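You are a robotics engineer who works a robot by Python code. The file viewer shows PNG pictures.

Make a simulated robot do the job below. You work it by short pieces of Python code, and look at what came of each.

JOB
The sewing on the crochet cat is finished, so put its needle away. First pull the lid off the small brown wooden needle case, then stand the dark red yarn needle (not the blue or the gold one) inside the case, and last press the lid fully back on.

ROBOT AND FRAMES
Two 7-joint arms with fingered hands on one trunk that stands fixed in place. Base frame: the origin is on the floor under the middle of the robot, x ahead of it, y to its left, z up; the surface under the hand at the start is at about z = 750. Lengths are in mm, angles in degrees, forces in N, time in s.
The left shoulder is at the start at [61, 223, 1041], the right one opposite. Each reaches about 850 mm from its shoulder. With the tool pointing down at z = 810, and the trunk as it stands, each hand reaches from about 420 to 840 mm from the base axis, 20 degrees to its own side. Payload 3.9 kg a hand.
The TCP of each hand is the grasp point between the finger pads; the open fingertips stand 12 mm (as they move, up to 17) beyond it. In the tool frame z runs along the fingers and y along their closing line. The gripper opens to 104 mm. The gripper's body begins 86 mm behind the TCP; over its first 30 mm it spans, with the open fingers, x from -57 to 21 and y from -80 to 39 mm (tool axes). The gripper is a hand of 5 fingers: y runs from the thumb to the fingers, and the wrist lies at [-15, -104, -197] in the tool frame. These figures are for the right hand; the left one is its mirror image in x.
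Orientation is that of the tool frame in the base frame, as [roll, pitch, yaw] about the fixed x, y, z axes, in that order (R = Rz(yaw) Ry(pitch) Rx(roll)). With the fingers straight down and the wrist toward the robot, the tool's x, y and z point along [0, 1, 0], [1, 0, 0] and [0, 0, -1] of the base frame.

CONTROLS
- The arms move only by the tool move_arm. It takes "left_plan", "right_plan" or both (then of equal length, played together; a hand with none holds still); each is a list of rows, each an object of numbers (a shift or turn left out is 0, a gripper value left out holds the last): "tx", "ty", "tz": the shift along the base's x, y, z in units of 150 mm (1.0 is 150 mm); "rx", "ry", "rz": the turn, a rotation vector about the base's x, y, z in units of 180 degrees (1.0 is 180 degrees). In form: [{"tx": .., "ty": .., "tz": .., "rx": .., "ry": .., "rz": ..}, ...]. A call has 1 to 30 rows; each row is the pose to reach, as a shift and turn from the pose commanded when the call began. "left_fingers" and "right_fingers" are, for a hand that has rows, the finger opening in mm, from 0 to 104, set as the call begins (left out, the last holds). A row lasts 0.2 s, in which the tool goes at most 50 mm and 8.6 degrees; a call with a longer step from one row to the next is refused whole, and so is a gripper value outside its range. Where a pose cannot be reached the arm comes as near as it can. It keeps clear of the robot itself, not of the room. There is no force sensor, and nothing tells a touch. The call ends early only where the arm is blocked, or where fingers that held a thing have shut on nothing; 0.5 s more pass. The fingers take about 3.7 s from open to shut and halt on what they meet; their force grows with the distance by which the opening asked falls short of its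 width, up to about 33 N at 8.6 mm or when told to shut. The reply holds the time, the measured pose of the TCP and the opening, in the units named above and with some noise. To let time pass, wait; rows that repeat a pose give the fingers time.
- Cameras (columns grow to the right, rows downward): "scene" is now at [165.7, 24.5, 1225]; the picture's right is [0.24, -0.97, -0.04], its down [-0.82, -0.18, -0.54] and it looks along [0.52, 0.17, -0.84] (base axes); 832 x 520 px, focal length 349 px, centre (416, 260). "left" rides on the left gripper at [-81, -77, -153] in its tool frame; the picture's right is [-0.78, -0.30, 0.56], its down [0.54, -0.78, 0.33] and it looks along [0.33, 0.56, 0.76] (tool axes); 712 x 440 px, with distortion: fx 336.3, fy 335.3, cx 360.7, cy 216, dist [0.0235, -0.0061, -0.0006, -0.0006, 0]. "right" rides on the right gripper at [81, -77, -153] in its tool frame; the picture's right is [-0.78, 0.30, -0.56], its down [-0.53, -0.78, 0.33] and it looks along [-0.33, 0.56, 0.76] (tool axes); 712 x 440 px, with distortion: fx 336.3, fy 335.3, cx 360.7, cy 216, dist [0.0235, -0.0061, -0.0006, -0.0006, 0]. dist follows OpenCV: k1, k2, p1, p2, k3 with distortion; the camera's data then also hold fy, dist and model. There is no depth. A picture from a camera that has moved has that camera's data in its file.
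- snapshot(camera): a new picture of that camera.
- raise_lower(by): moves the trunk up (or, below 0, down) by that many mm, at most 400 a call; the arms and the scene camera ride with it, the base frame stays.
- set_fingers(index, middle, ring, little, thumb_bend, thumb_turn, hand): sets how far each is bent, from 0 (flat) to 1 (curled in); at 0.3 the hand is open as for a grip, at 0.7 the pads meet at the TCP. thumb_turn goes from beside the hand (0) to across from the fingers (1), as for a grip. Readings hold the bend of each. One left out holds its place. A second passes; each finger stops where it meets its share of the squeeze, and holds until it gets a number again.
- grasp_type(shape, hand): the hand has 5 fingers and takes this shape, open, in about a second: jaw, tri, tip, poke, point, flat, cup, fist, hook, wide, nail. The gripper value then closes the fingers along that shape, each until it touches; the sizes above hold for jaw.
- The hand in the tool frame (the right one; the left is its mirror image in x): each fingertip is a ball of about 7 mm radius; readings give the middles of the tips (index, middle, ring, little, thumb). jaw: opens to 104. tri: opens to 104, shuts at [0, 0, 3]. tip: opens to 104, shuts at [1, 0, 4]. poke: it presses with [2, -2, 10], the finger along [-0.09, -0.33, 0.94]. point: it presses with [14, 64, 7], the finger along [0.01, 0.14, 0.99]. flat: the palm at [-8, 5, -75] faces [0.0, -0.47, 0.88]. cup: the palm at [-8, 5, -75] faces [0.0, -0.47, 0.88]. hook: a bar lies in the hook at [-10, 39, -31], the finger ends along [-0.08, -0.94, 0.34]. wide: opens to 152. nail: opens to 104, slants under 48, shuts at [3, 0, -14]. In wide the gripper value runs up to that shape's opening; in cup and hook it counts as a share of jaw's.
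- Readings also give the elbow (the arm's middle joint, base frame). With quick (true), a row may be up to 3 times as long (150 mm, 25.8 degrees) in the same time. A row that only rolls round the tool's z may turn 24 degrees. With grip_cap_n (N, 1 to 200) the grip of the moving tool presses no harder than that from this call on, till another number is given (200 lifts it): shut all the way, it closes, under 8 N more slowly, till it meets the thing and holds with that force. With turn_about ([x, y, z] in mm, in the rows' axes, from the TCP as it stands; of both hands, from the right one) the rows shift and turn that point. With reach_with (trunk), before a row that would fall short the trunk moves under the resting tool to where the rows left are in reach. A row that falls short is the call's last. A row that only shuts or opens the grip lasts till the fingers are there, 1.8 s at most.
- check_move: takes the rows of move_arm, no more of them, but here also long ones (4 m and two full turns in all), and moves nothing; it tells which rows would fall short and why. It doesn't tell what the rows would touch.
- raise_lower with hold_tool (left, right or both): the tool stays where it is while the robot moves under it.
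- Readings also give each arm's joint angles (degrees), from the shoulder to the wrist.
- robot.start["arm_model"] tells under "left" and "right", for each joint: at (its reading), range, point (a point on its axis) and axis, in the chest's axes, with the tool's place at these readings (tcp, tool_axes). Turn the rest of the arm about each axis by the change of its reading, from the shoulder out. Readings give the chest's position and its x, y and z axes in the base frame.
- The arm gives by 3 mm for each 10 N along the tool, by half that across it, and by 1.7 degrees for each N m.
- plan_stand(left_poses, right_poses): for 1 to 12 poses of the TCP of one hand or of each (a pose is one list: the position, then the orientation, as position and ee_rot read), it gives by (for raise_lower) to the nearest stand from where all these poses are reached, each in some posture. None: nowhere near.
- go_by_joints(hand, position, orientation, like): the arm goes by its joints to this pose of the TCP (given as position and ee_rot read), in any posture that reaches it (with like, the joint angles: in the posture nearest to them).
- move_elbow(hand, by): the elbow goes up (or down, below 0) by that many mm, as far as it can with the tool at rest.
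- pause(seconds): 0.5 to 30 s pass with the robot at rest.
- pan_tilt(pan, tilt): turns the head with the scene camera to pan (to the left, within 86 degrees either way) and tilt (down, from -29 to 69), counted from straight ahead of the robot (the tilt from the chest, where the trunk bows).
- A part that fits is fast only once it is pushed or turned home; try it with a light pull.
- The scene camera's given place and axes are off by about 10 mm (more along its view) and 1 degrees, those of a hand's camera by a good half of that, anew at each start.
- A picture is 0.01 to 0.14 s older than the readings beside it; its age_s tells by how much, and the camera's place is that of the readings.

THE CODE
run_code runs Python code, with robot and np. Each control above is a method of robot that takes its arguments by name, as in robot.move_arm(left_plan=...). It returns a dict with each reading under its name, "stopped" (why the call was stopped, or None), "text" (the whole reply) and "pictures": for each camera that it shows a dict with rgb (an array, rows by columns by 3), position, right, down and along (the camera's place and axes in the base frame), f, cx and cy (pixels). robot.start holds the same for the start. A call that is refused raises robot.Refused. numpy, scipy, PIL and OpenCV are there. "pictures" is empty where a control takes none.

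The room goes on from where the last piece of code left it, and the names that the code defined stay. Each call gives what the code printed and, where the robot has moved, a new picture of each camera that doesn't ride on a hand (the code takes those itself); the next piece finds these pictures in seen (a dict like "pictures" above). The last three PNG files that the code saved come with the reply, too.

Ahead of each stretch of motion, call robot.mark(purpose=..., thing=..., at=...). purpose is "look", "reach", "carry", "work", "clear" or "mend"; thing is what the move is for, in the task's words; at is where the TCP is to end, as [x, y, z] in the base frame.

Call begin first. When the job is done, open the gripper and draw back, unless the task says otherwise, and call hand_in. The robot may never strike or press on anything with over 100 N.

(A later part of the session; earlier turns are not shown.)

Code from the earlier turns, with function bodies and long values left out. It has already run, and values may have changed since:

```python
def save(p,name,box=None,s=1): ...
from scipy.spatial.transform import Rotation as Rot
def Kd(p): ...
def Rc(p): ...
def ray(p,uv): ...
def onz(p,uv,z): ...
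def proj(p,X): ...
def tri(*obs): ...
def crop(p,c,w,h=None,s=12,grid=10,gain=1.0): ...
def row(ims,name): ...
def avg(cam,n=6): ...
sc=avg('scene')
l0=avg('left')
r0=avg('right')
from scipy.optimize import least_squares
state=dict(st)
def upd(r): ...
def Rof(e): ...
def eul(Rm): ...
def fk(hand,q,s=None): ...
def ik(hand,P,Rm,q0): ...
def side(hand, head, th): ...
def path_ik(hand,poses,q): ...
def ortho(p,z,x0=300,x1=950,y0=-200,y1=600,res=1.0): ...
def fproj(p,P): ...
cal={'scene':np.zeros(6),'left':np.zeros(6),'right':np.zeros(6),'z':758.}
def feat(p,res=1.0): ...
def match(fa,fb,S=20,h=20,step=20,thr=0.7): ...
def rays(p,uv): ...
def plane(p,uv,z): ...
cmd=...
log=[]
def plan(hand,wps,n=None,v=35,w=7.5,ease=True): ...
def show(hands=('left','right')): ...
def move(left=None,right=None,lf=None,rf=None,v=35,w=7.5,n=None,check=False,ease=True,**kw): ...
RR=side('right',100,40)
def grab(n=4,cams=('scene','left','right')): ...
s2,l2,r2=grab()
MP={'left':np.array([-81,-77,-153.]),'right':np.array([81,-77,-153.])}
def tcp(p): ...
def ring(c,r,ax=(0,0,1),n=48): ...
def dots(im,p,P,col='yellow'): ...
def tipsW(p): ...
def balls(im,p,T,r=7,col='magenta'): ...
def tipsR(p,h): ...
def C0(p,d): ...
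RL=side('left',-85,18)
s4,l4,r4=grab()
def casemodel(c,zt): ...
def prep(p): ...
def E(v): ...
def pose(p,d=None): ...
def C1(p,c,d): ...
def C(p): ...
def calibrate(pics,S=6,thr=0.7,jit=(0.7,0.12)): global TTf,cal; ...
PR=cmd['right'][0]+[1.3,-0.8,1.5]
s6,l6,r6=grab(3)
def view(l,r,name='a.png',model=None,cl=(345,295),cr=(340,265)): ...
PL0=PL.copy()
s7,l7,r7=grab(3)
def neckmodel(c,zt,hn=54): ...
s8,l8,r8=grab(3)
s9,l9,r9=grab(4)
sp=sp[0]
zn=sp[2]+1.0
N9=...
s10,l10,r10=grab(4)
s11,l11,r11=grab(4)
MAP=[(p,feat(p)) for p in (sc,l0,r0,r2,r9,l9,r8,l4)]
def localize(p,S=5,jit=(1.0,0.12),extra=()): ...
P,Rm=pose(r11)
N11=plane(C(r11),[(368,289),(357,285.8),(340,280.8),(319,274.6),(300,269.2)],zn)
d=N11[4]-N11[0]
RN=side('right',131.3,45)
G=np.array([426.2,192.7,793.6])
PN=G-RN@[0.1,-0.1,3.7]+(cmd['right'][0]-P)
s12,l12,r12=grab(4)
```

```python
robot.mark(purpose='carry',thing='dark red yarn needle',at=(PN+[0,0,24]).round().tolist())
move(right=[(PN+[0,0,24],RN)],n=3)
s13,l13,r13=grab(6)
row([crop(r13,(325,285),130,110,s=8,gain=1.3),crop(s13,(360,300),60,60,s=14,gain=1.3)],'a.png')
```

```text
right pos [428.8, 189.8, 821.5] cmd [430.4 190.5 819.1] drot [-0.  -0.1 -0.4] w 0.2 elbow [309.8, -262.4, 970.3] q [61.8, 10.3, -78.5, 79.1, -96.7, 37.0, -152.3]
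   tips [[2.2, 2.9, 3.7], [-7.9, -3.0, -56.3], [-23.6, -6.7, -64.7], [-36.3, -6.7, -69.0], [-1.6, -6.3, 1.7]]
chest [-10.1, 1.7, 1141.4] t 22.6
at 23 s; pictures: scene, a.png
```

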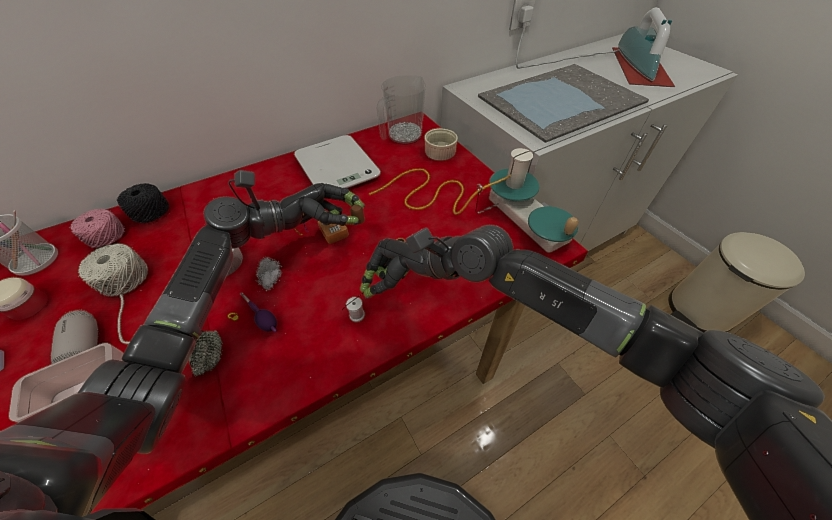

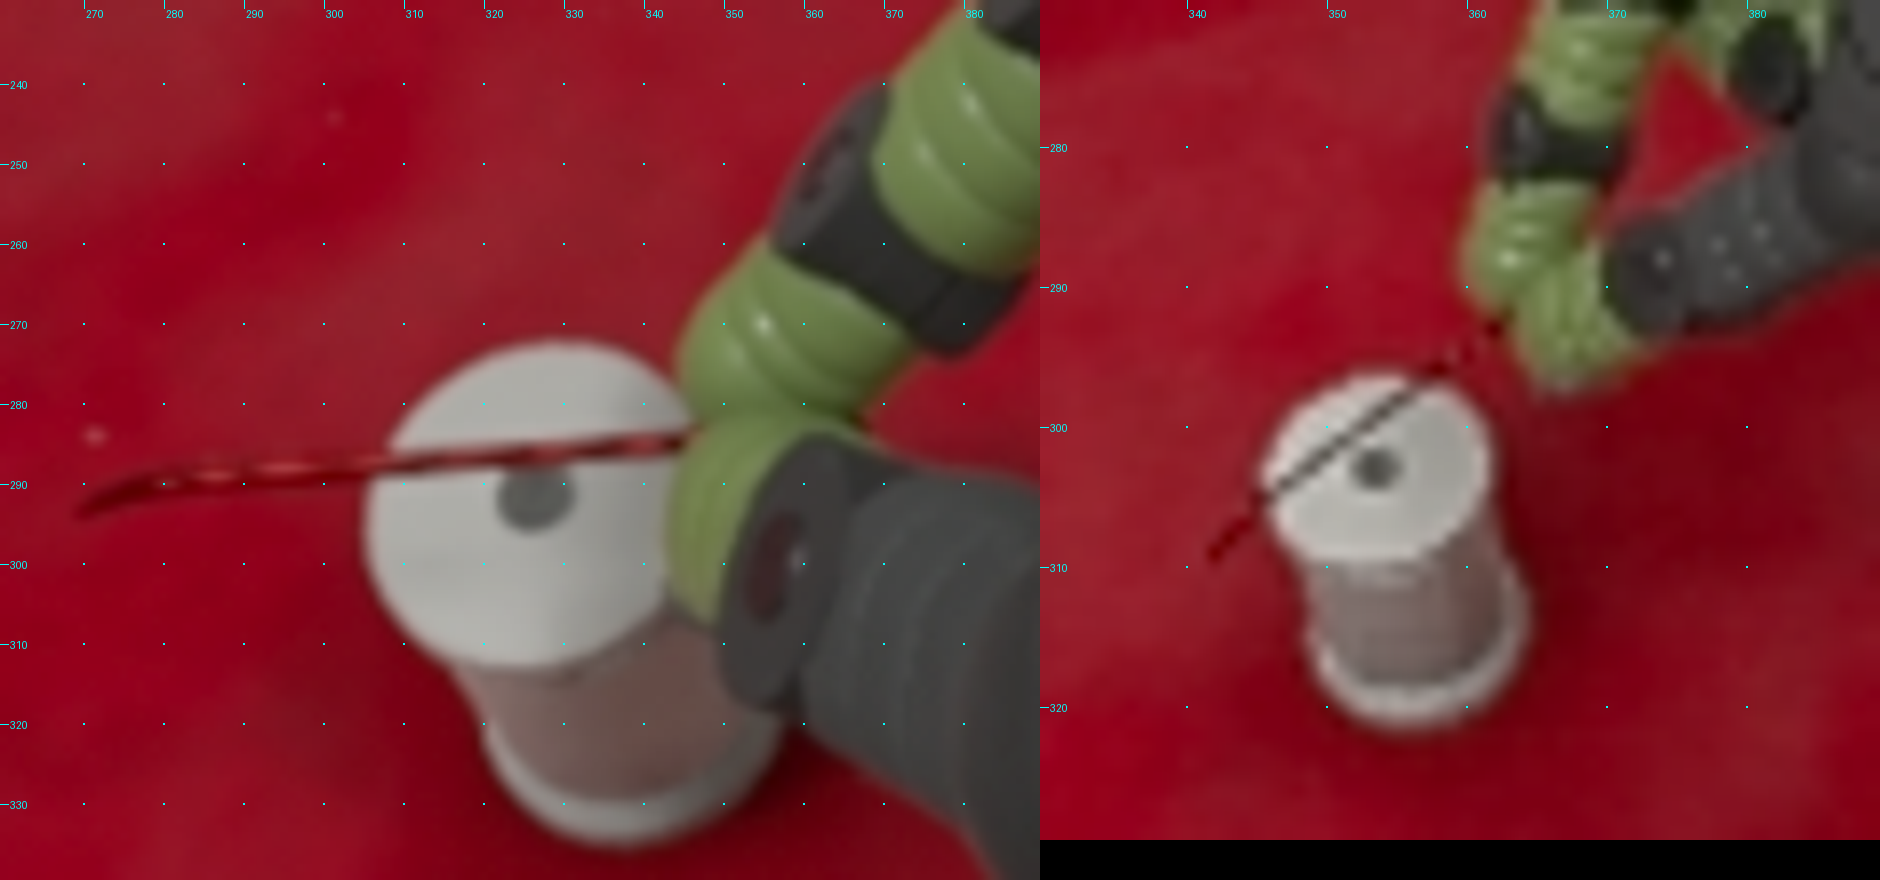

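```python
localize(r13);localize(s13,jit=(2,.2))
P,Rm=pose(r13)
tipW,e=tri((C(r13),(268.5,294)),(C(s13),(341.5,309.7)));print(tipW,e)
rootW,e=tri((C(r13),(346,284.2)),(C(s13),(362.5,292.5)));print(rootW,e)
tipT=(tipW-P)@Rm;rootT=(rootW-P)@Rm;print(tipT,rootT,np.linalg.norm(tipT-rootT))
nT=(tipT-rootT)/np.linalg.norm(tipT-rootT);print(nT)
def align(Rm,nT,goal=(0,0,-1)):
    a=Rm@nT;g=np.array(goal,float);g/=np.linalg.norm(g);ax=np.cross(a,g);ang=np.arctan2(np.linalg.norm(ax),a@g)
    return Rot.from_rotvec(ax/np.linalg.norm(ax)*ang).as_matrix()@Rm
for hh in (140,150,160,170):
    RI=align(side('right',hh,135),nT);PI=np.array([566.2,169.7,815])-RI@tipT
    print(hh,'cam',PI+RI@MP['right'])
    path_ik('right',[(PI,RI),(PI-[0,0,55],RI)],state['right_joint angles'])
rr=avg('right',2);crop(rr,(325,285),130,110,s=8,gain=1.3).save('a.png')
```

```text
right n 680 d [-1.05  0.2   0.01  0.04 -0.04  0.01] med 0.14151654643492861
scene n 862 d [ 0.26 -0.85 -0.15 -0.03  0.   -0.01] med 0.14616580176382854
[380.42 218.9  814.22] [np.float64(0.2), np.float64(0.2)]
[420.88 195.41 816.81] [np.float64(0.0), np.float64(0.0)]
[ 33.09 -17.38  41.91] [ 3.52 -2.29  8.85] 46.85776829975671
[ 0.63 -0.32  0.71]
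140 cam [379.9  206.68 903.11]
right [563. 171. 871.] [  90.  -12. -115.   76. -163.   66. -114.] err 0.0 elbow [ 344. -138. 1112.] wrist [375. 136. 986.]
right [563. 171. 816.] [  89.  -17. -127.   69. -163.   62. -104.] err 0.0 elbow [ 334. -113. 1100.] wrist [375. 136. 931.]
150 cam [376.3  173.77 903.11]
right [563. 171. 871.] [ 100.  -12. -128.   81. -163.   54. -102.] err 0.1 elbow [ 344. -140. 1163.] wrist [384. 103. 986.]
right [563. 171. 816.] [ 101.  -22. -144.   75. -163.   51.  -84.] err 0.4 elbow [ 327.  -89. 1158.] wrist [384. 103. 931.]
160 cam [378.48 140.73 903.11]
right [563. 170. 871.] [ 111.  -18. -140.   81. -163.   41.  -88.] err 20.5 elbow [ 326. -109. 1216.] wrist [397.  90. 999.]
right [563. 170. 816.] [ 104.  -22. -145.   75. -163.   42.  -86.] err 32.2 elbow [ 325.  -90. 1176.] wrist [397. 100. 951.]
170 cam [386.36 108.58 903.11]
right [563. 170. 871.] [  67.    7.  -81.   83. -163.   37. -171.] err 10.1 elbow [ 321. -242.  994.] wrist [425.  43. 993.]
right [563. 170. 816.] [  65.    6.  -84.   75. -163.   30. -171.] err 23.8 elbow [ 315. -235.  981.] wrist [436.  41. 948.]
at 23 s; pictures: a.png
```

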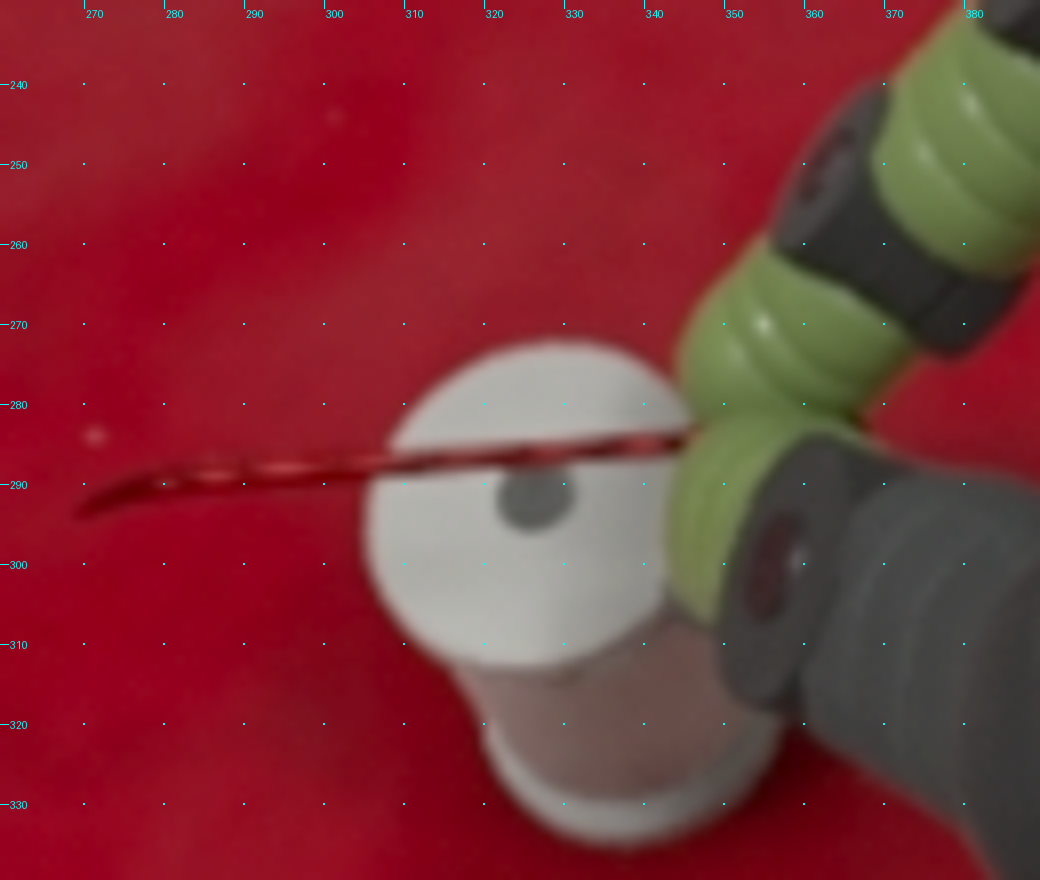

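```python
def partial(R0,nT,rest):
    R1=align(R0,nT);rv=Rot.from_matrix(R1@R0.T).as_rotvec();a=np.linalg.norm(rv)
    return Rot.from_rotvec(rv*(1-np.radians(rest)/a)).as_matrix()@R0
for hh,rest in ((135,0),(140,0),(140,4),(145,4)):
    RI=partial(side('right',hh,125),nT,rest);PI=np.array([566.2,169.7,818])-RI@tipT
    print(hh,rest,RI@nT,'cam',PI+RI@MP['right'])
    path_ik('right',[(PI,RI),(PI-[0,0,58],RI)],state['right_joint angles'])
    move(right=[(PI,RI),(PI-[0,0,58],RI)],check=True)
```

```text
135 0 [-0.  0. -1.] cam [382.37 217.49 906.11]
right [563. 171. 874.] [  89.  -13. -113.   74. -163.   70. -116.] err 0.0 elbow [ 341. -132. 1102.] wrist [373. 147. 989.]
right [563. 171. 816.] [  86.  -17. -123.   67. -163.   66. -107.] err 0.0 elbow [ 331. -109. 1087.] wrist [373. 147. 931.]
16 every row is in reach
right fingertips at the last pose, as now bent (base frame): [[565.0, 174.0, 814.0], [526.0, 180.0, 862.0], [525.0, 169.0, 875.0], [526.0, 162.0, 886.0], [559.0, 165.0, 814.0]]
140 0 [-0.  0. -1.] cam [378.9  201.28 906.11]
right [563. 171. 874.] [  92.  -11. -116.   77. -163.   65. -114.] err 0.0 elbow [ 345. -142. 1118.] wrist [376. 130. 989.]
right [563. 171. 816.] [  90.  -17. -128.   70. -163.   61. -102.] err 0.0 elbow [ 335. -113. 1107.] wrist [376. 130. 931.]
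16 every row is in reach
right fingertips at the last pose, as now bent (base frame): [[565.0, 174.0, 814.0], [525.0, 177.0, 862.0], [525.0, 165.0, 875.0], [527.0, 159.0, 886.0], [559.0, 165.0, 814.0]]
140 4 [-0.06 -0.04 -1.  ] cam [384.49 204.61 915.99]
right [567. 173. 874.] [  86.   -9. -106.   74. -163.   65. -127.] err 0.0 elbow [ 344. -151. 1088.] wrist [ 386.  137. 1001.]
right [567. 173. 816.] [  85.  -14. -119.   68. -163.   60. -115.] err 0.0 elbow [ 337. -128. 1083.] wrist [386. 137. 943.]
15 every row is in reach
right fingertips at the last pose, as now bent (base frame): [[568.0, 176.0, 814.0], [531.0, 181.0, 864.0], [532.0, 169.0, 878.0], [535.0, 163.0, 889.0], [562.0, 167.0, 815.0]]
145 4 [-0.06 -0.04 -1.  ] cam [382.14 188.64 915.99]
right [566. 173. 874.] [  87.   -7. -108.   77. -163.   60. -127.] err 0.0 elbow [ 348. -163. 1097.] wrist [ 390.  121. 1001.]
right [566. 173. 816.] [  89.  -13. -123.   71. -163.   55. -111.] err 0.0 elbow [ 341. -132. 1102.] wrist [390. 121. 943.]
15 every row is in reach
right fingertips at the last pose, as now bent (base frame): [[568.0, 176.0, 814.0], [530.0, 178.0, 864.0], [532.0, 167.0, 878.0], [535.0, 161.0, 889.0], [562.0, 167.0, 815.0]]
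at 23 s; pictures: scene
```

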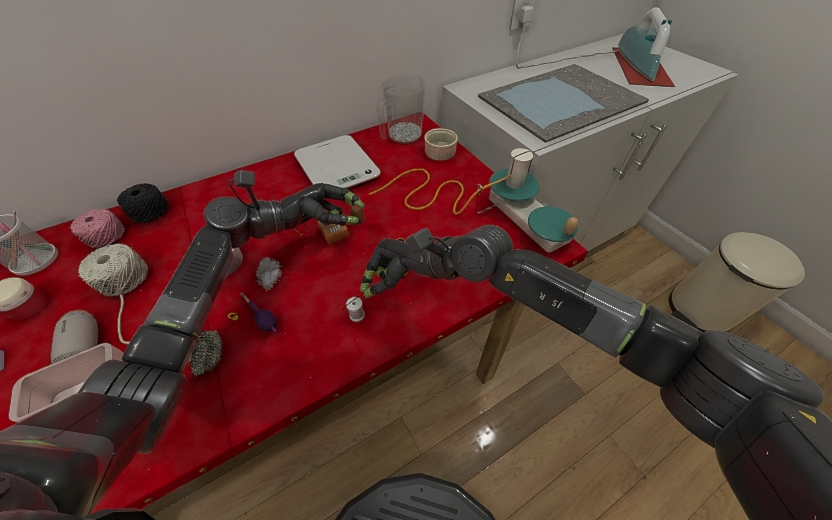

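```python
RI=partial(side('right',142,125),nT,4);PI=np.array([566.2,169.7,818])-RI@tipT
HP=np.array([[10,45,-20],[20,50,-60],[24,45,-75],[-50,45,-60],[21,20,-116],[-57,39,-90],[20,-70,-60],[105,-55,-153],[105,-100,-153],[0,0,10]],float)
print((PI-[0,0,58])+HP@RI.T)
for W in ((575,262,850),(590,320,860),(600,325,860)):
    q=dict(l7);q['P']=np.array(W,float);print(W,fproj(C(q),[(566,170,802),(566,170,870)]).tolist())
    A=np.array(W)+(HP*[-1,1,1])@RL.T
    print(min(np.linalg.norm(((PI-[0,0,dz])+HP@RI.T)[:,None]-A[None],axis=2).min() for dz in (0,30,58)))
```

```text
[[575.03 218.44 836.19]
 [547.51 237.64 860.66]
 [533.04 239.71 867.9 ]
 [579.89 192.13 903.15]
 [493.89 228.36 893.46]
 [560.86 190.41 928.05]
 [477.3  145.45 829.53]
 [384.15 229.44 848.69]
 [357.82 194.86 837.01]
 [572.8  170.86 808.69]]
(575, 262, 850) [[418.3724135803723, 342.77408115446985], [488.84743979823264, 300.4051784867395]]
34.81866277984293
(590, 320, 860) [[464.25434049711833, 366.2027529502428], [533.5779676715192, 332.45118437776836]]
84.86478524207944
(600, 325, 860) [[473.00255776352196, 378.5753973742727], [544.6927276354729, 346.2649403341208]]
94.45721419791187
at 23 s; pictures: none, as the robot has not moved
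```

```python
def mid(Ra,Rb,a): return Rot.from_rotvec(Rot.from_matrix(Rb@Ra.T).as_rotvec()*a).as_matrix()@Ra
WL=np.array([590,320,860.])
robot.mark(purpose='carry',thing='dark red yarn needle',at=PI.round().tolist())
move(left=[(WL,RL)],right=[((470,180,862),mid(RN,RI,.35)),((520,172,880),mid(RN,RI,.72)),(PI,RI)],w=7)
s14,l14,r14=grab(5)
save(r14,'r.png',s=2)
row([crop(l14,(490,345),150,110,s=7,gain=1.3),crop(r14,(290,285),150,110,s=7,gain=1.3)],'a.png')
```

```text
left pos [589.1, 320.7, 861.1] cmd [590. 320. 860.] drot [0.1 0.1 0.1] w 18.7 elbow [178.1, 406.1, 912.2] q [32.8, 33.9, 0.1, 60.1, 101.5, -64.7, -0.3]
   tips [[-9.3, 16.1, 4.7], [9.1, 16.5, 4.0], [24.9, -3.4, -66.2], [37.4, -5.5, -71.3], [-0.2, -17.3, 1.6]]
right pos [564.5, 173.3, 877.1] cmd [566.4 173.2 874. ] drot [ 0.3 -0.   0.1] w 0.2 elbow [345.3, -160.5, 1091.9] q [85.9, -7.4, -105.9, 77.6, -164.0, 64.3, -127.0]
   tips [[1.9, 4.7, 3.9], [-9.0, -2.1, -58.4], [-25.2, -3.4, -65.9], [-37.3, -6.1, -70.3], [1.5, -7.1, 3.6]]
chest [-8.1, 2.0, 1141.4] t 26.1
at 26 s; pictures: scene, r.png
```

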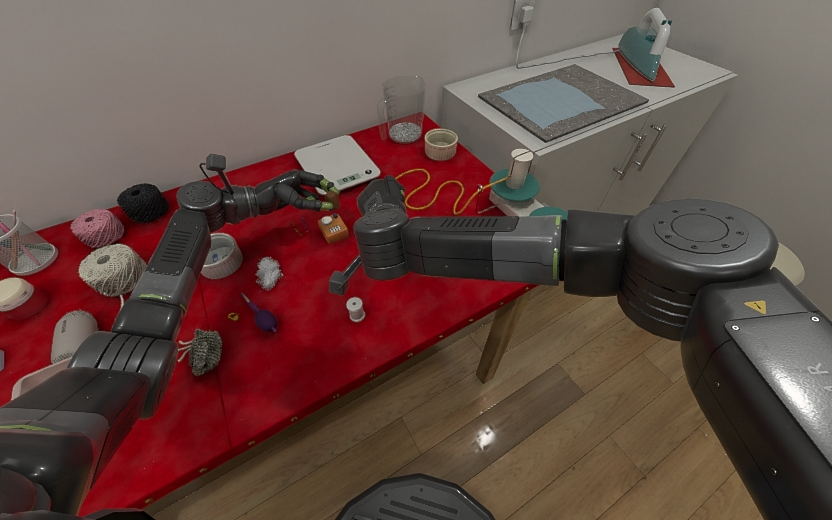

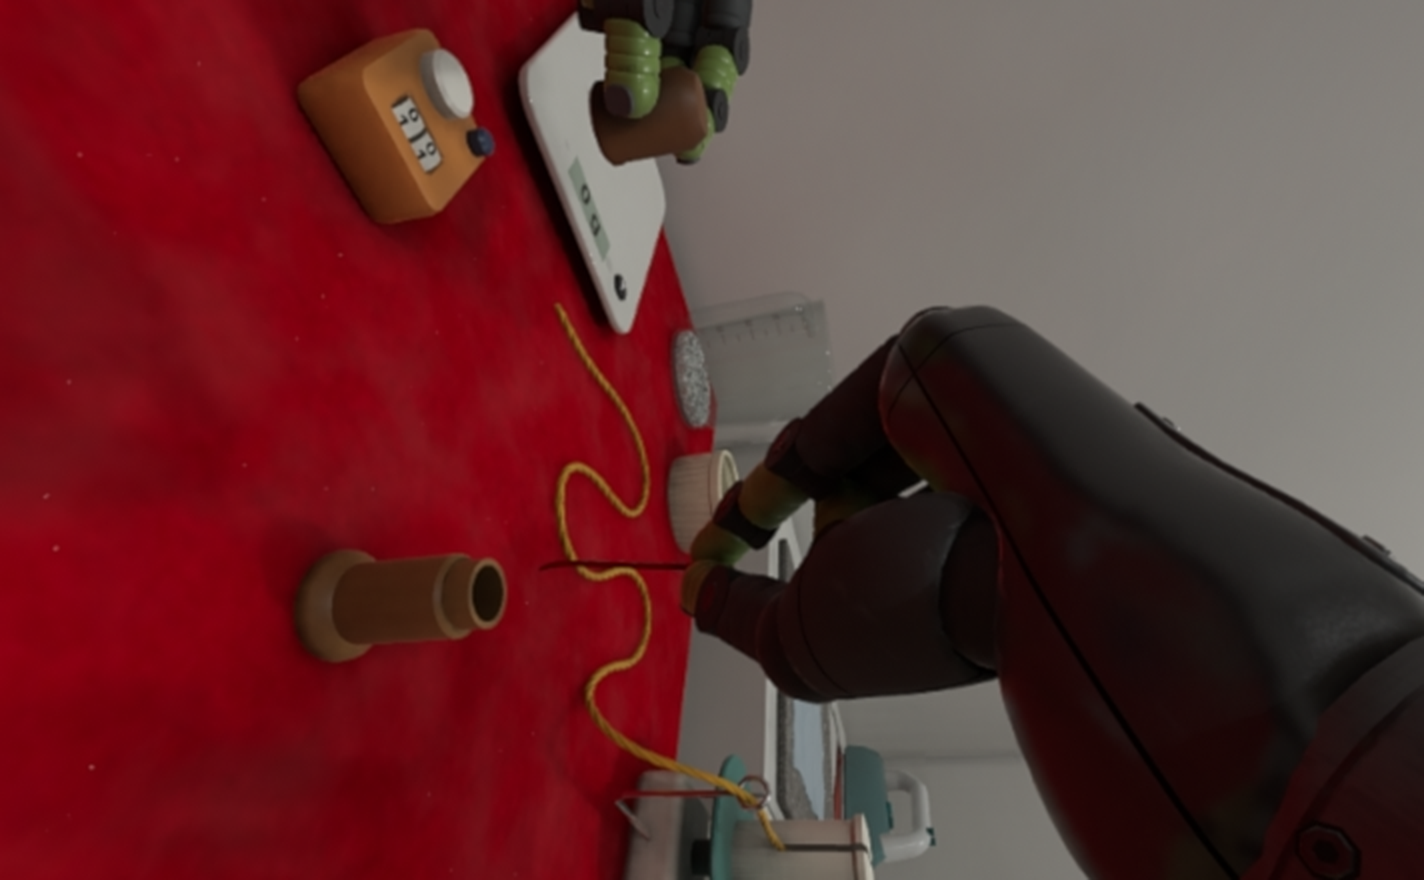

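```python
localize(r14);localize(l14)
crop(l14,(490,345),150,110,s=10,gain=1.5).save('b.png');crop(r14,(290,285),150,80,s=10,gain=1.6).save('c.png')
```

```text
right n 554 d [-0.69  0.02 -1.42  0.   -0.07  0.07] med 0.16977228596280725
left n 485 d [ 0.23 -0.2   0.74 -0.01 -0.02 -0.04] med 0.15241046670792002
at 26 s; pictures: b.png, c.png
```

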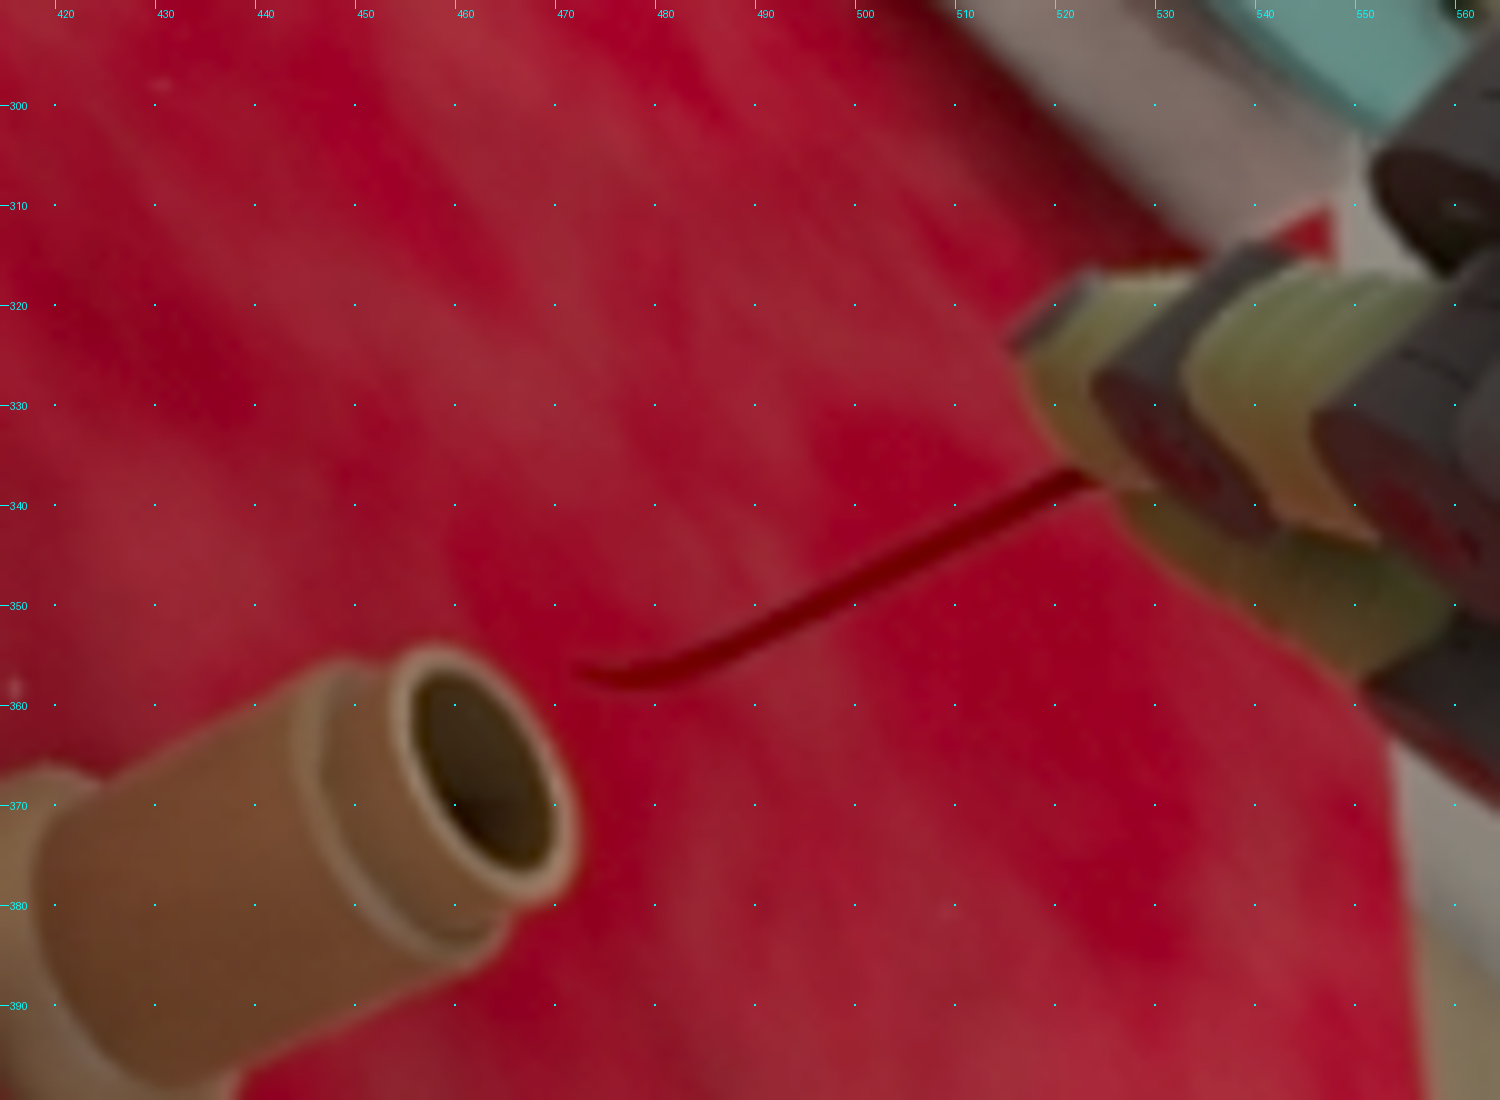

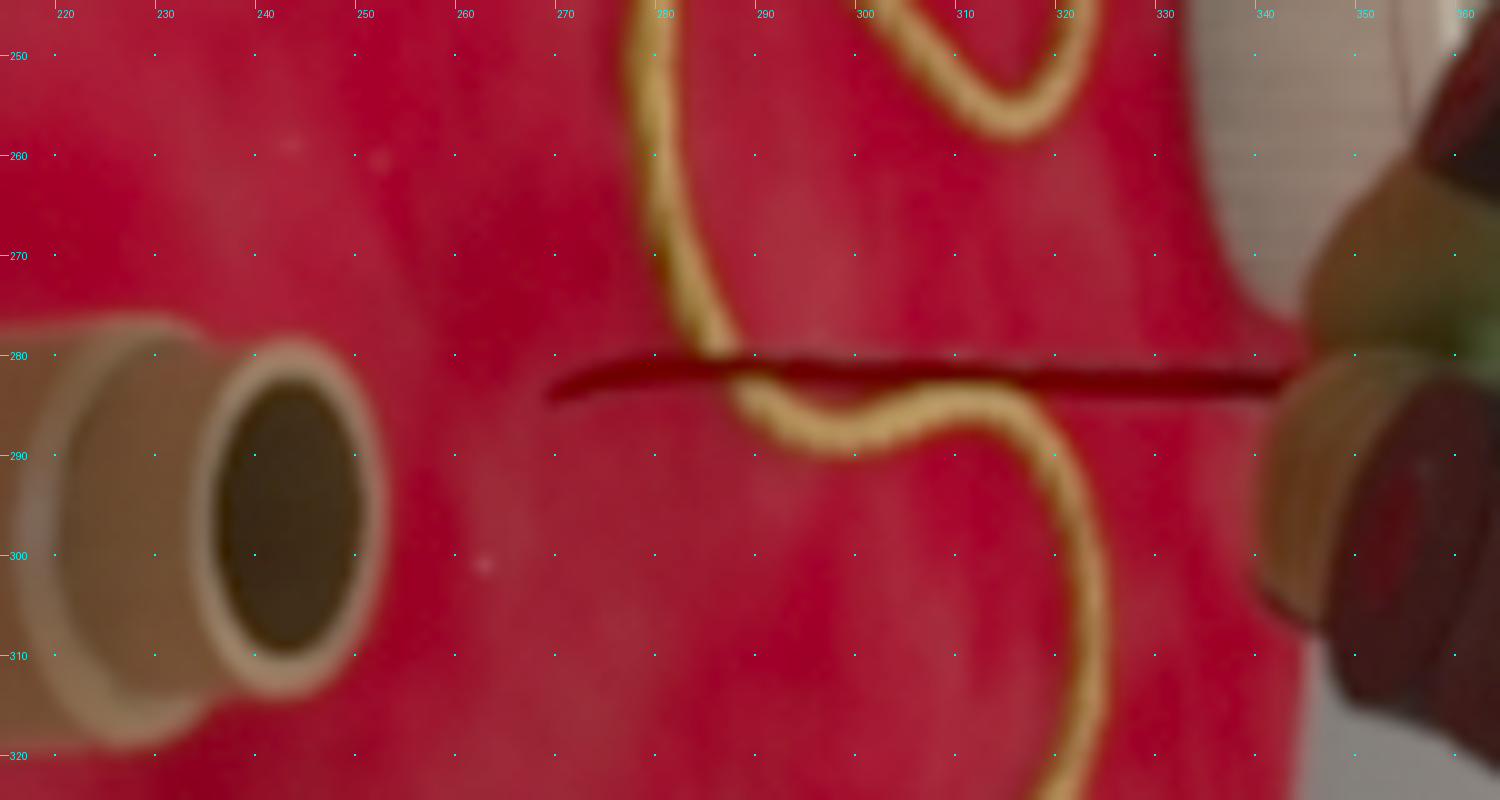

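```python
A,B=C(l14),C(r14)
mouth,e=tri((A,(462.8,366.8)),(B,(243.4,296.3)));print(mouth,e)
tipW,e=tri((A,(471.5,356.3)),(B,(269,284.7)));print(tipW,e)
def linept(p,uv,q,uva,uvb):
    o,v=ray(p,uv);o2,a=ray(q,uva);_,b=ray(q,uvb);n=np.cross(a,b);return o+v*((o2-o)@n)/(v@n)
bendW=linept(B,(282,281.2),A,(484,355.8),(522,337.7));rootW=linept(B,(343,283.2),A,(484,355.8),(522,337.7));print(bendW,rootW)
P,Rm=pose(r14);print(P,cmd['right'][0],P+np.array(state['right_fingertips'])[[0,4]]@Rm.T)
```

```text
[566.22 169.44 801.16] [np.float64(0.1), np.float64(0.1)]
[569.14 174.7  816.86] [np.float64(0.1), np.float64(0.1)]
[565.   176.59 827.54] [565.59 172.53 863.95]
[565.09 173.23 874.38] [566.45 173.21 874.05] [[569.35 177.08 871.57]
 [562.49 167.84 868.92]]
at 26 s; pictures: none, as the robot has not moved
```

```python
PI1=PI+[-0.9,-5.6,-12]
robot.mark(purpose='carry',thing='dark red yarn needle',at=(PI+[-0.9,-5.6,-54]).round().tolist())
move(right=[(PI1,RI)],n=2)
l15,r15=grab(3,('left','right'))
localize(r15);localize(l15)
ax=np.array([mouth+[0,0,z] for z in np.arange(0,60,4)])
row([dots(crop(l15,(480,350),110,90,s=8,gain=1.5),l15,ax),dots(crop(r15,(300,285),130,90,s=8,gain=1.6),r15,ax)],'a.png')
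```

```text
right pos [564.0, 166.7, 862.3] cmd [565.5 167.6 862. ] drot [ 0.3 -0.   0.1] w 0.2 elbow [350.3, -164.7, 1090.8] q [86.2, -7.3, -108.8, 77.7, -164.4, 63.4, -123.9]
   tips [[1.9, 4.7, 3.9], [-9.0, -2.1, -58.4], [-25.2, -3.4, -65.9], [-37.3, -6.1, -70.3], [1.5, -7.1, 3.6]]
chest [-8.1, 2.6, 1141.3] t 26.8
right n 547 d [-0.47  0.55 -0.79  0.02 -0.01  0.11] med 0.18946551463042738
left n 479 d [ 0.28  0.01  0.77 -0.03  0.02 -0.06] med 0.16396186547450498
at 27 s; pictures: scene, a.png
```

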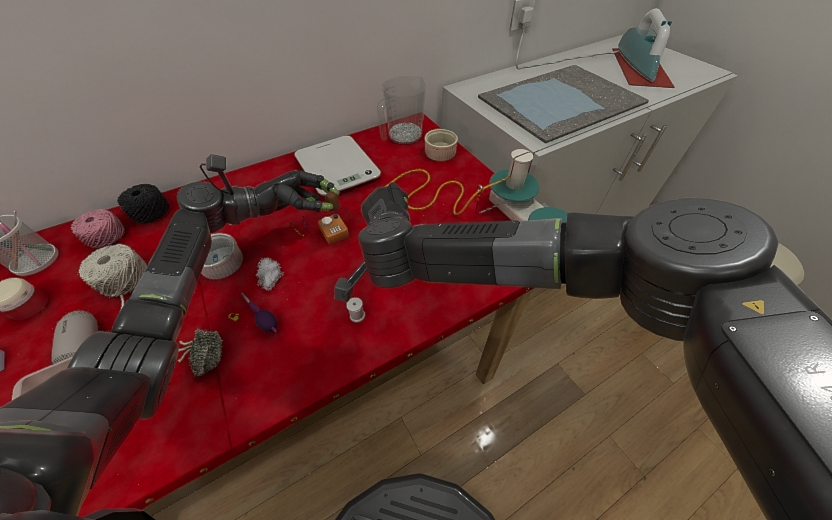

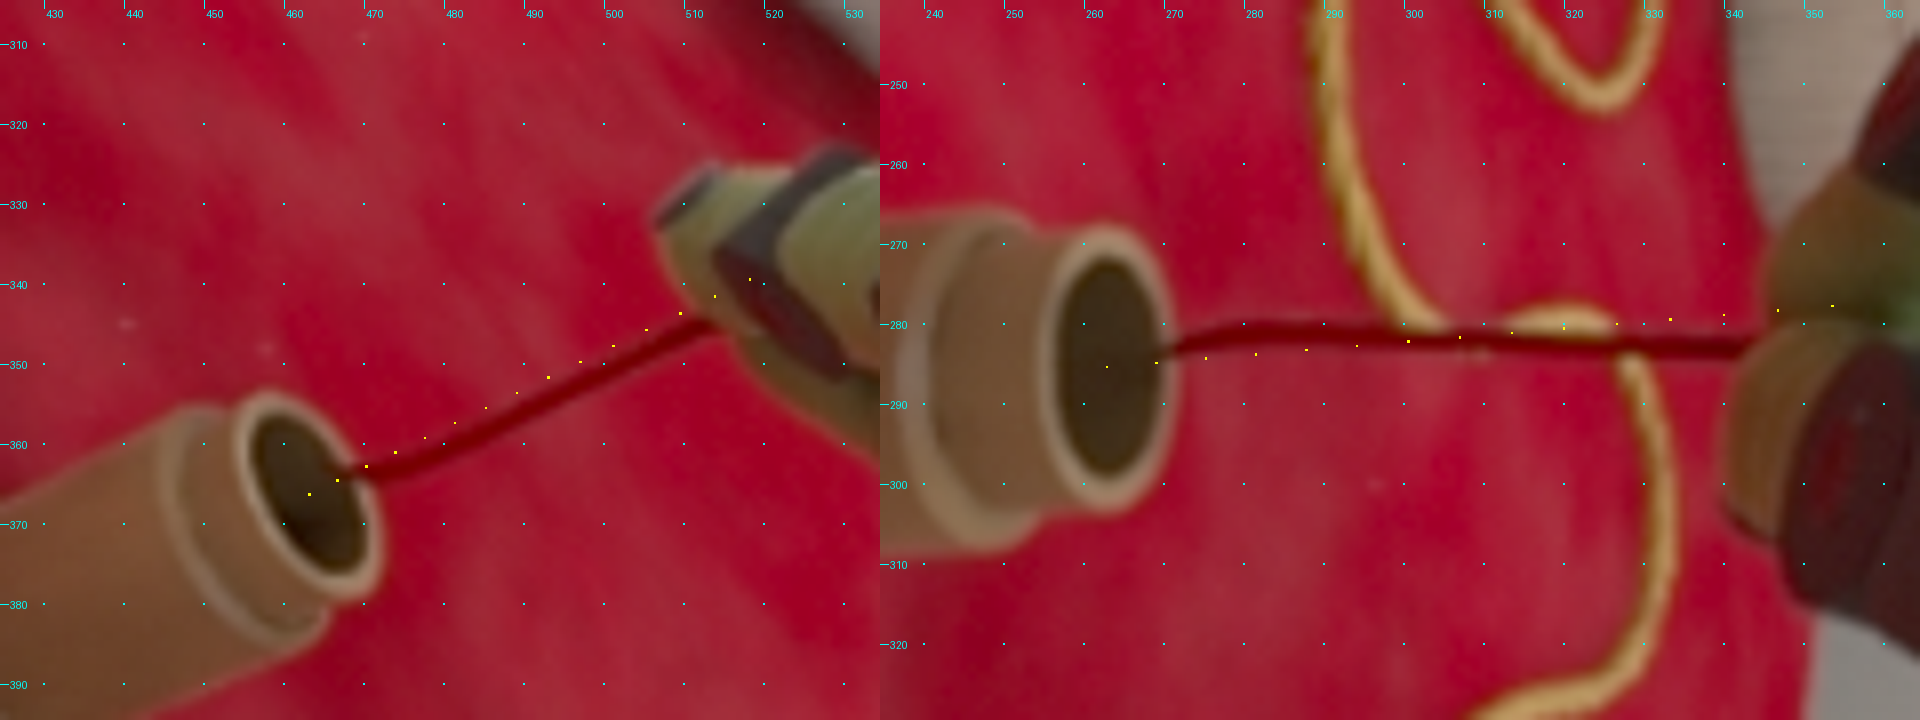

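```python
PI2=PI1+[0.3,1.0,-42]
move(right=[(PI2,RI)],n=7)
l16,r16=grab(3,('left','right'))
row([crop(l16,(470,360),110,90,s=8,gain=1.5),crop(r16,(320,285),130,90,s=8,gain=1.6)],'a.png')
```

```text
right pos [564.3, 168.0, 820.9] cmd [565.8 168.6 820. ] drot [ 0.3 -0.   0.1] w 0.2 elbow [345.2, -140.1, 1090.3] q [86.8, -11.0, -118.5, 73.1, -164.4, 59.7, -114.5]
   tips [[1.9, 4.7, 3.9], [-9.0, -2.1, -58.4], [-25.2, -3.4, -65.9], [-37.3, -6.1, -70.3], [1.5, -7.1, 3.6]]
chest [-8.1, 2.7, 1141.4] t 28.7
at 29 s; pictures: scene, a.png
```

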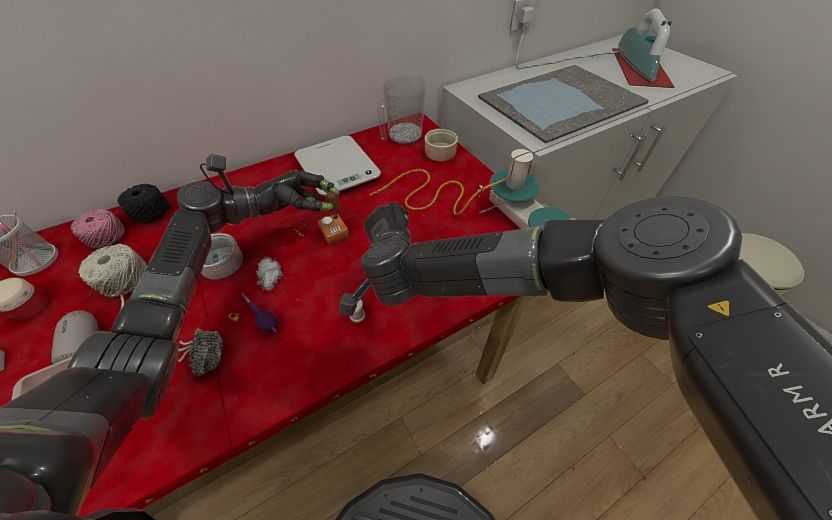

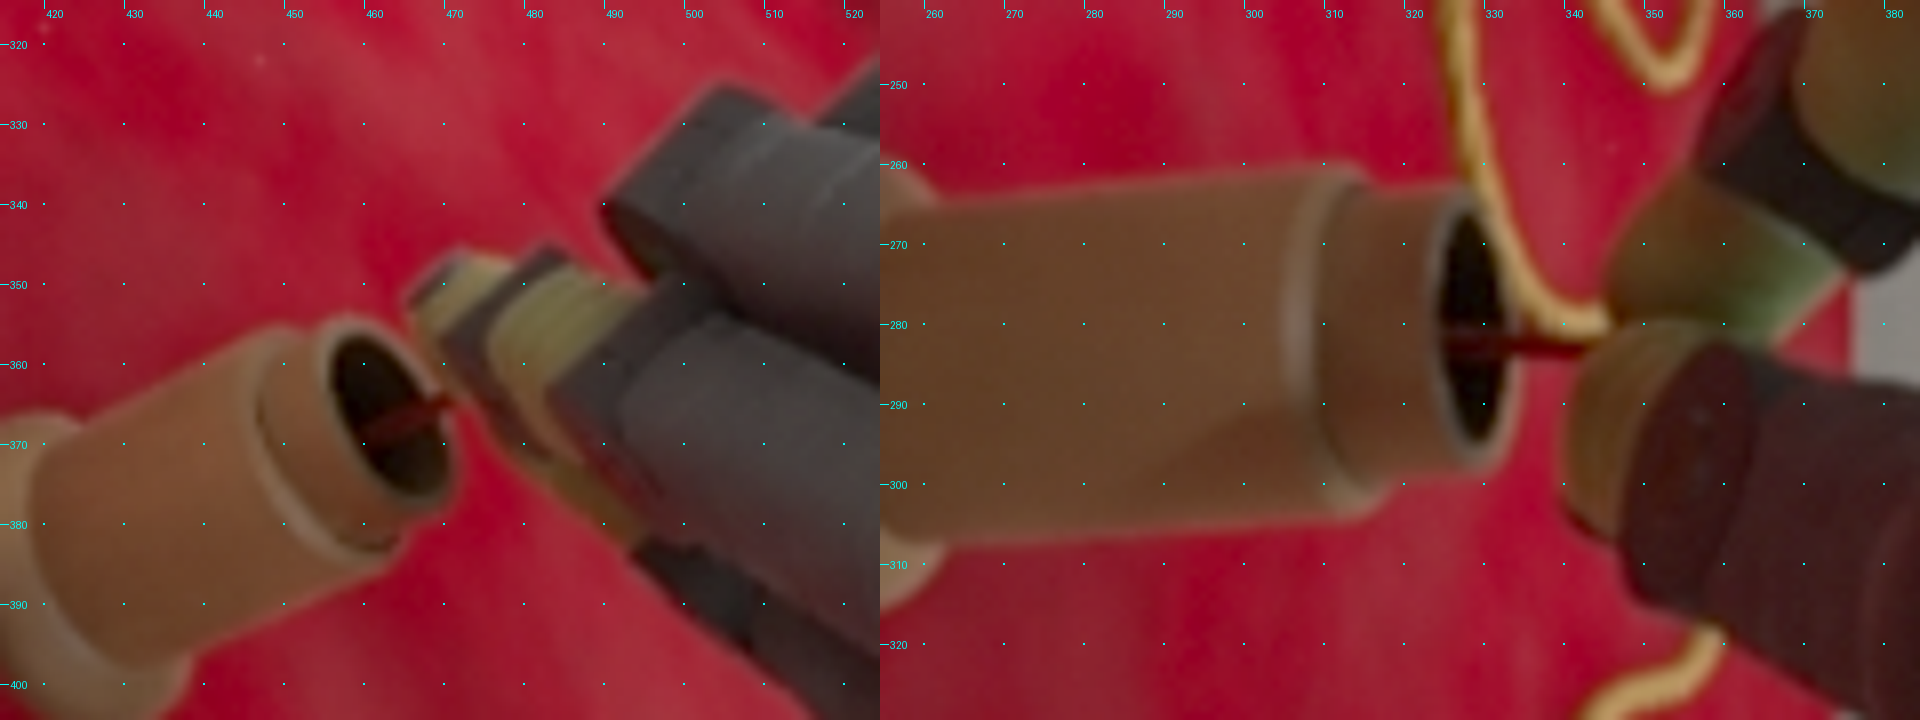

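```python
robot.mark(purpose='clear',thing='dark red yarn needle',at=(PI2+[0,0,30]).round().tolist())
move(right=[(PI2,RI)],n=1,rf=18)
l17,r17=grab(3,('left','right'))
row([crop(l17,(470,360),110,90,s=8,gain=1.5),crop(r17,(320,285),130,90,s=8,gain=1.6)],'a.png')
```

```text
right pos [564.1, 168.2, 820.9] cmd [565.8 168.6 820. ] drot [ 0.3 -0.   0.1] w 18.5 elbow [345.2, -140.1, 1090.3] q [86.7, -11.0, -118.5, 73.1, -164.4, 59.6, -114.6]
   tips [[0.9, 16.4, 4.8], [-8.6, -3.2, -49.0], [-24.4, -7.3, -55.7], [-35.6, -7.8, -61.8], [0.1, -18.0, 3.5]]
chest [-8.0, 2.6, 1141.3] t 30.4
at 30 s; pictures: scene, a.png
```

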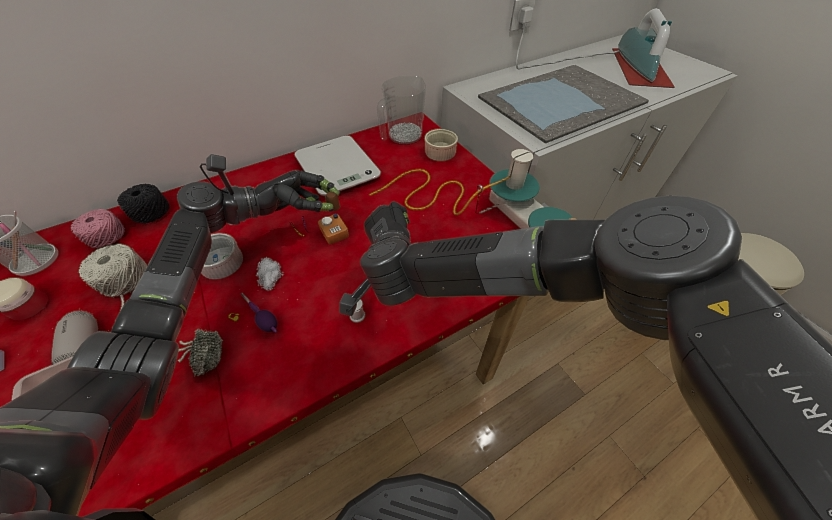

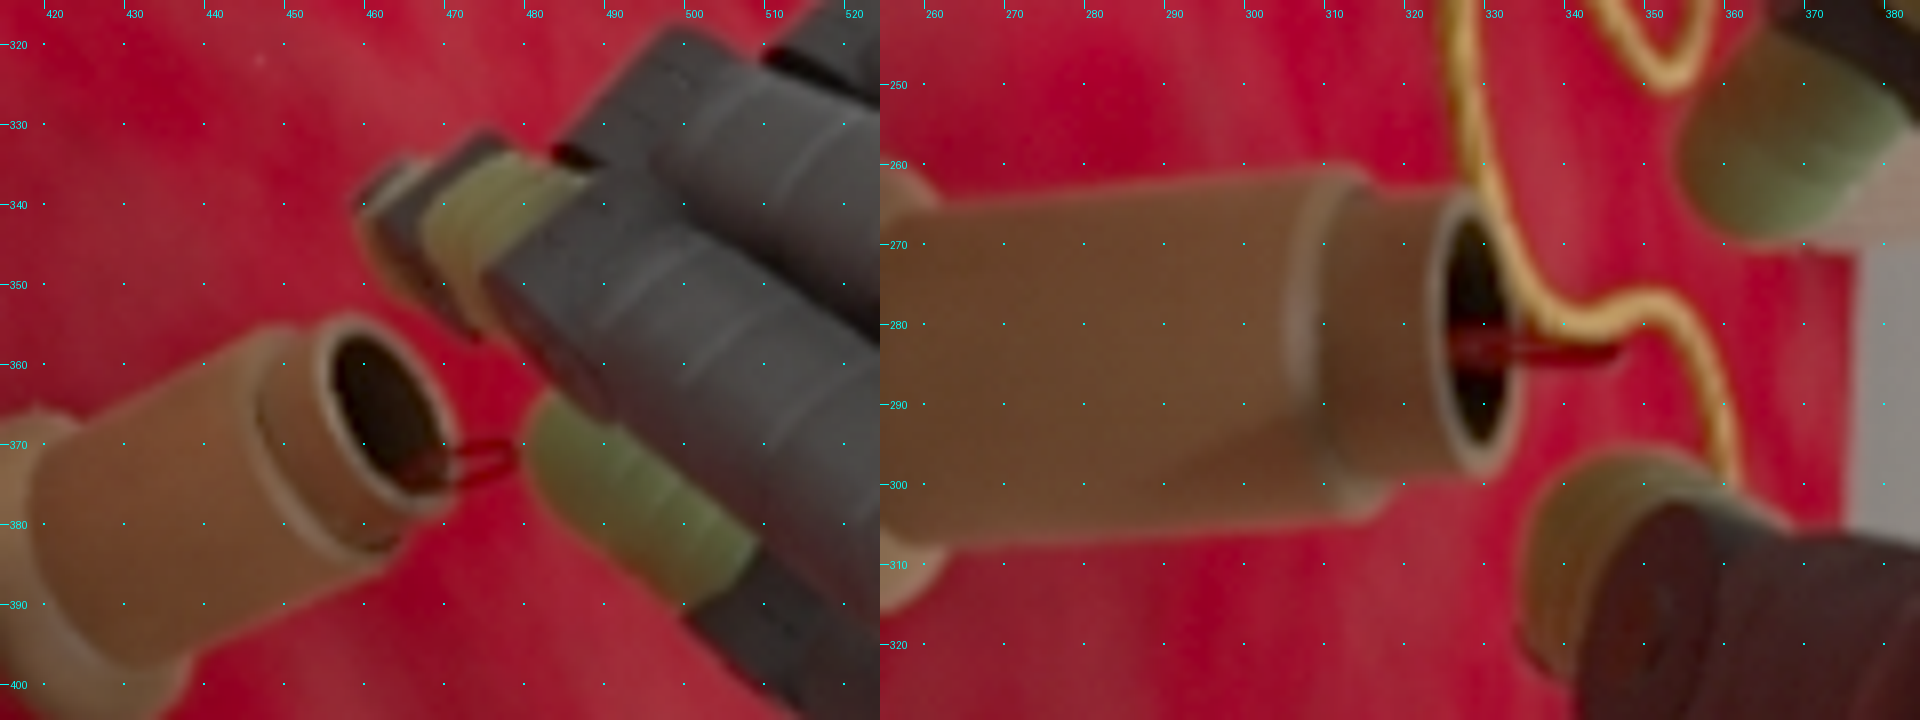

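```python
localize(l17);localize(r17)
eyeW,e=tri((C(l17),(479,371.3)),(C(r17),(346.8,283.3)));print('eye',eyeW,e,eyeW-mouth)
robot.mark(purpose='reach',thing='needle case',at=PR.round().tolist())
move(left=[((582,265,856),RL)],right=[((566,166,850),RI),((573,128,845),mid(RI,RR,.8)),(PR-62*RR[:,2],RR)],rf=42)
robot.mark(purpose='carry',thing='lid of the needle case',at=(PL0+[0,0,34]).round().tolist())
if np.linalg.norm(np.array(state['right_position'])-cmd['right'][0])<4 and not state['stopped']:
    move(left=[(PL0+[0,0,34],RL)],right=[(PR,RR)],v=18)
s18,l18,r18=grab(4)
localize(l18);localize(r18)
print(pose(l18)[0],pose(r18)[0])
for p in (l6,l7,r6,r7): localize(p);print(pose(p)[0])
view(l18,r18,cr=(335,245))
```

```text
left n 416 d [ 0.24 -0.12  0.82 -0.01  0.02 -0.05] med 0.15155837063826993
right n 490 d [-0.03  0.06 -0.54  0.05  0.01  0.07] med 0.20947982201800386
eye [558.15 168.59 813.67] [np.float64(0.2), np.float64(0.2)] [-8.07 -0.86 12.51]
left pos [580.4, 265.6, 857.8] cmd [582. 265. 856.] drot [0.1 0.1 0.1] w 18.8 elbow [162.0, 392.5, 891.5] q [27.5, 31.2, -1.5, 71.1, 97.8, -58.4, 6.0]
   tips [[-9.3, 16.1, 4.7], [8.8, 15.0, 2.7], [24.9, -3.4, -66.2], [37.4, -5.5, -71.3], [0.3, -18.6, 2.1]]
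right pos [574.4, 120.5, 816.8] cmd [575.4 120.  814.8] drot [-0.   0.1 -0.4] w 43.0 elbow [313.1, -293.4, 986.7] q [64.7, 15.4, -80.7, 70.7, -116.9, 22.6, -116.9]
   tips [[1.3, 28.2, 3.6], [-8.8, -2.8, -47.0], [-24.4, -7.3, -55.7], [-35.6, -7.8, -61.8], [-0.3, -28.5, 3.5]]
chest [-7.3, 2.0, 1142.1] t 34.1
left pos [566.6, 172.5, 844.9] cmd [567.3 173.4 843. ] drot [0.1 0.1 0.1] w 18.8 elbow [142.1, 367.0, 867.3] q [22.5, 26.5, -8.2, 82.9, 89.5, -47.9, 15.0]
   tips [[-9.3, 16.1, 4.7], [8.8, 15.0, 2.7], [24.9, -3.4, -66.2], [37.4, -5.5, -71.3], [0.3, -18.6, 2.1]]
right pos [565.8, 167.5, 777.3] cmd [567.2 166.7 774.9] drot [-0.1  0.  -0.1] w 43.0 elbow [310.0, -241.5, 966.6] q [61.6, 6.7, -82.2, 60.9, -119.2, 18.7, -117.7]
   tips [[1.3, 28.2, 3.6], [-8.8, -2.8, -47.0], [-24.4, -7.3, -55.7], [-35.6, -7.8, -61.8], [-0.3, -28.5, 3.5]]
chest [-7.6, 1.9, 1142.5] t 35.6
left n 374 d [-0.37 -0.29  1.66 -0.01  0.06  0.02] med 0.13659534304166598
right n 341 d [-0.25  0.16 -0.27  0.01 -0.    0.09] med 0.14846958604525184
[566.8  172.63 846.14] [566.2  167.34 776.13]
left n 368 d [ 0.03 -0.44  0.41  0.04  0.02 -0.02] med 0.1459956831760394
[566.69 173.13 810.95]
left n 372 d [-0.49 -0.67  1.6   0.09  0.02 -0.02] med 0.12958387391796578
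[566.04 172.2  840.95]
right n 472 d [-0.26  0.28 -0.2  -0.    0.02  0.01] med 0.11615636008338015
[566.09 167.07 775.25]
right n 338 d [-0.17  0.35 -0.36 -0.01  0.02 -0.02] med 0.12354775897080117
[566.29 167.07 775.08]
at 36 s; pictures: scene, a.png
```

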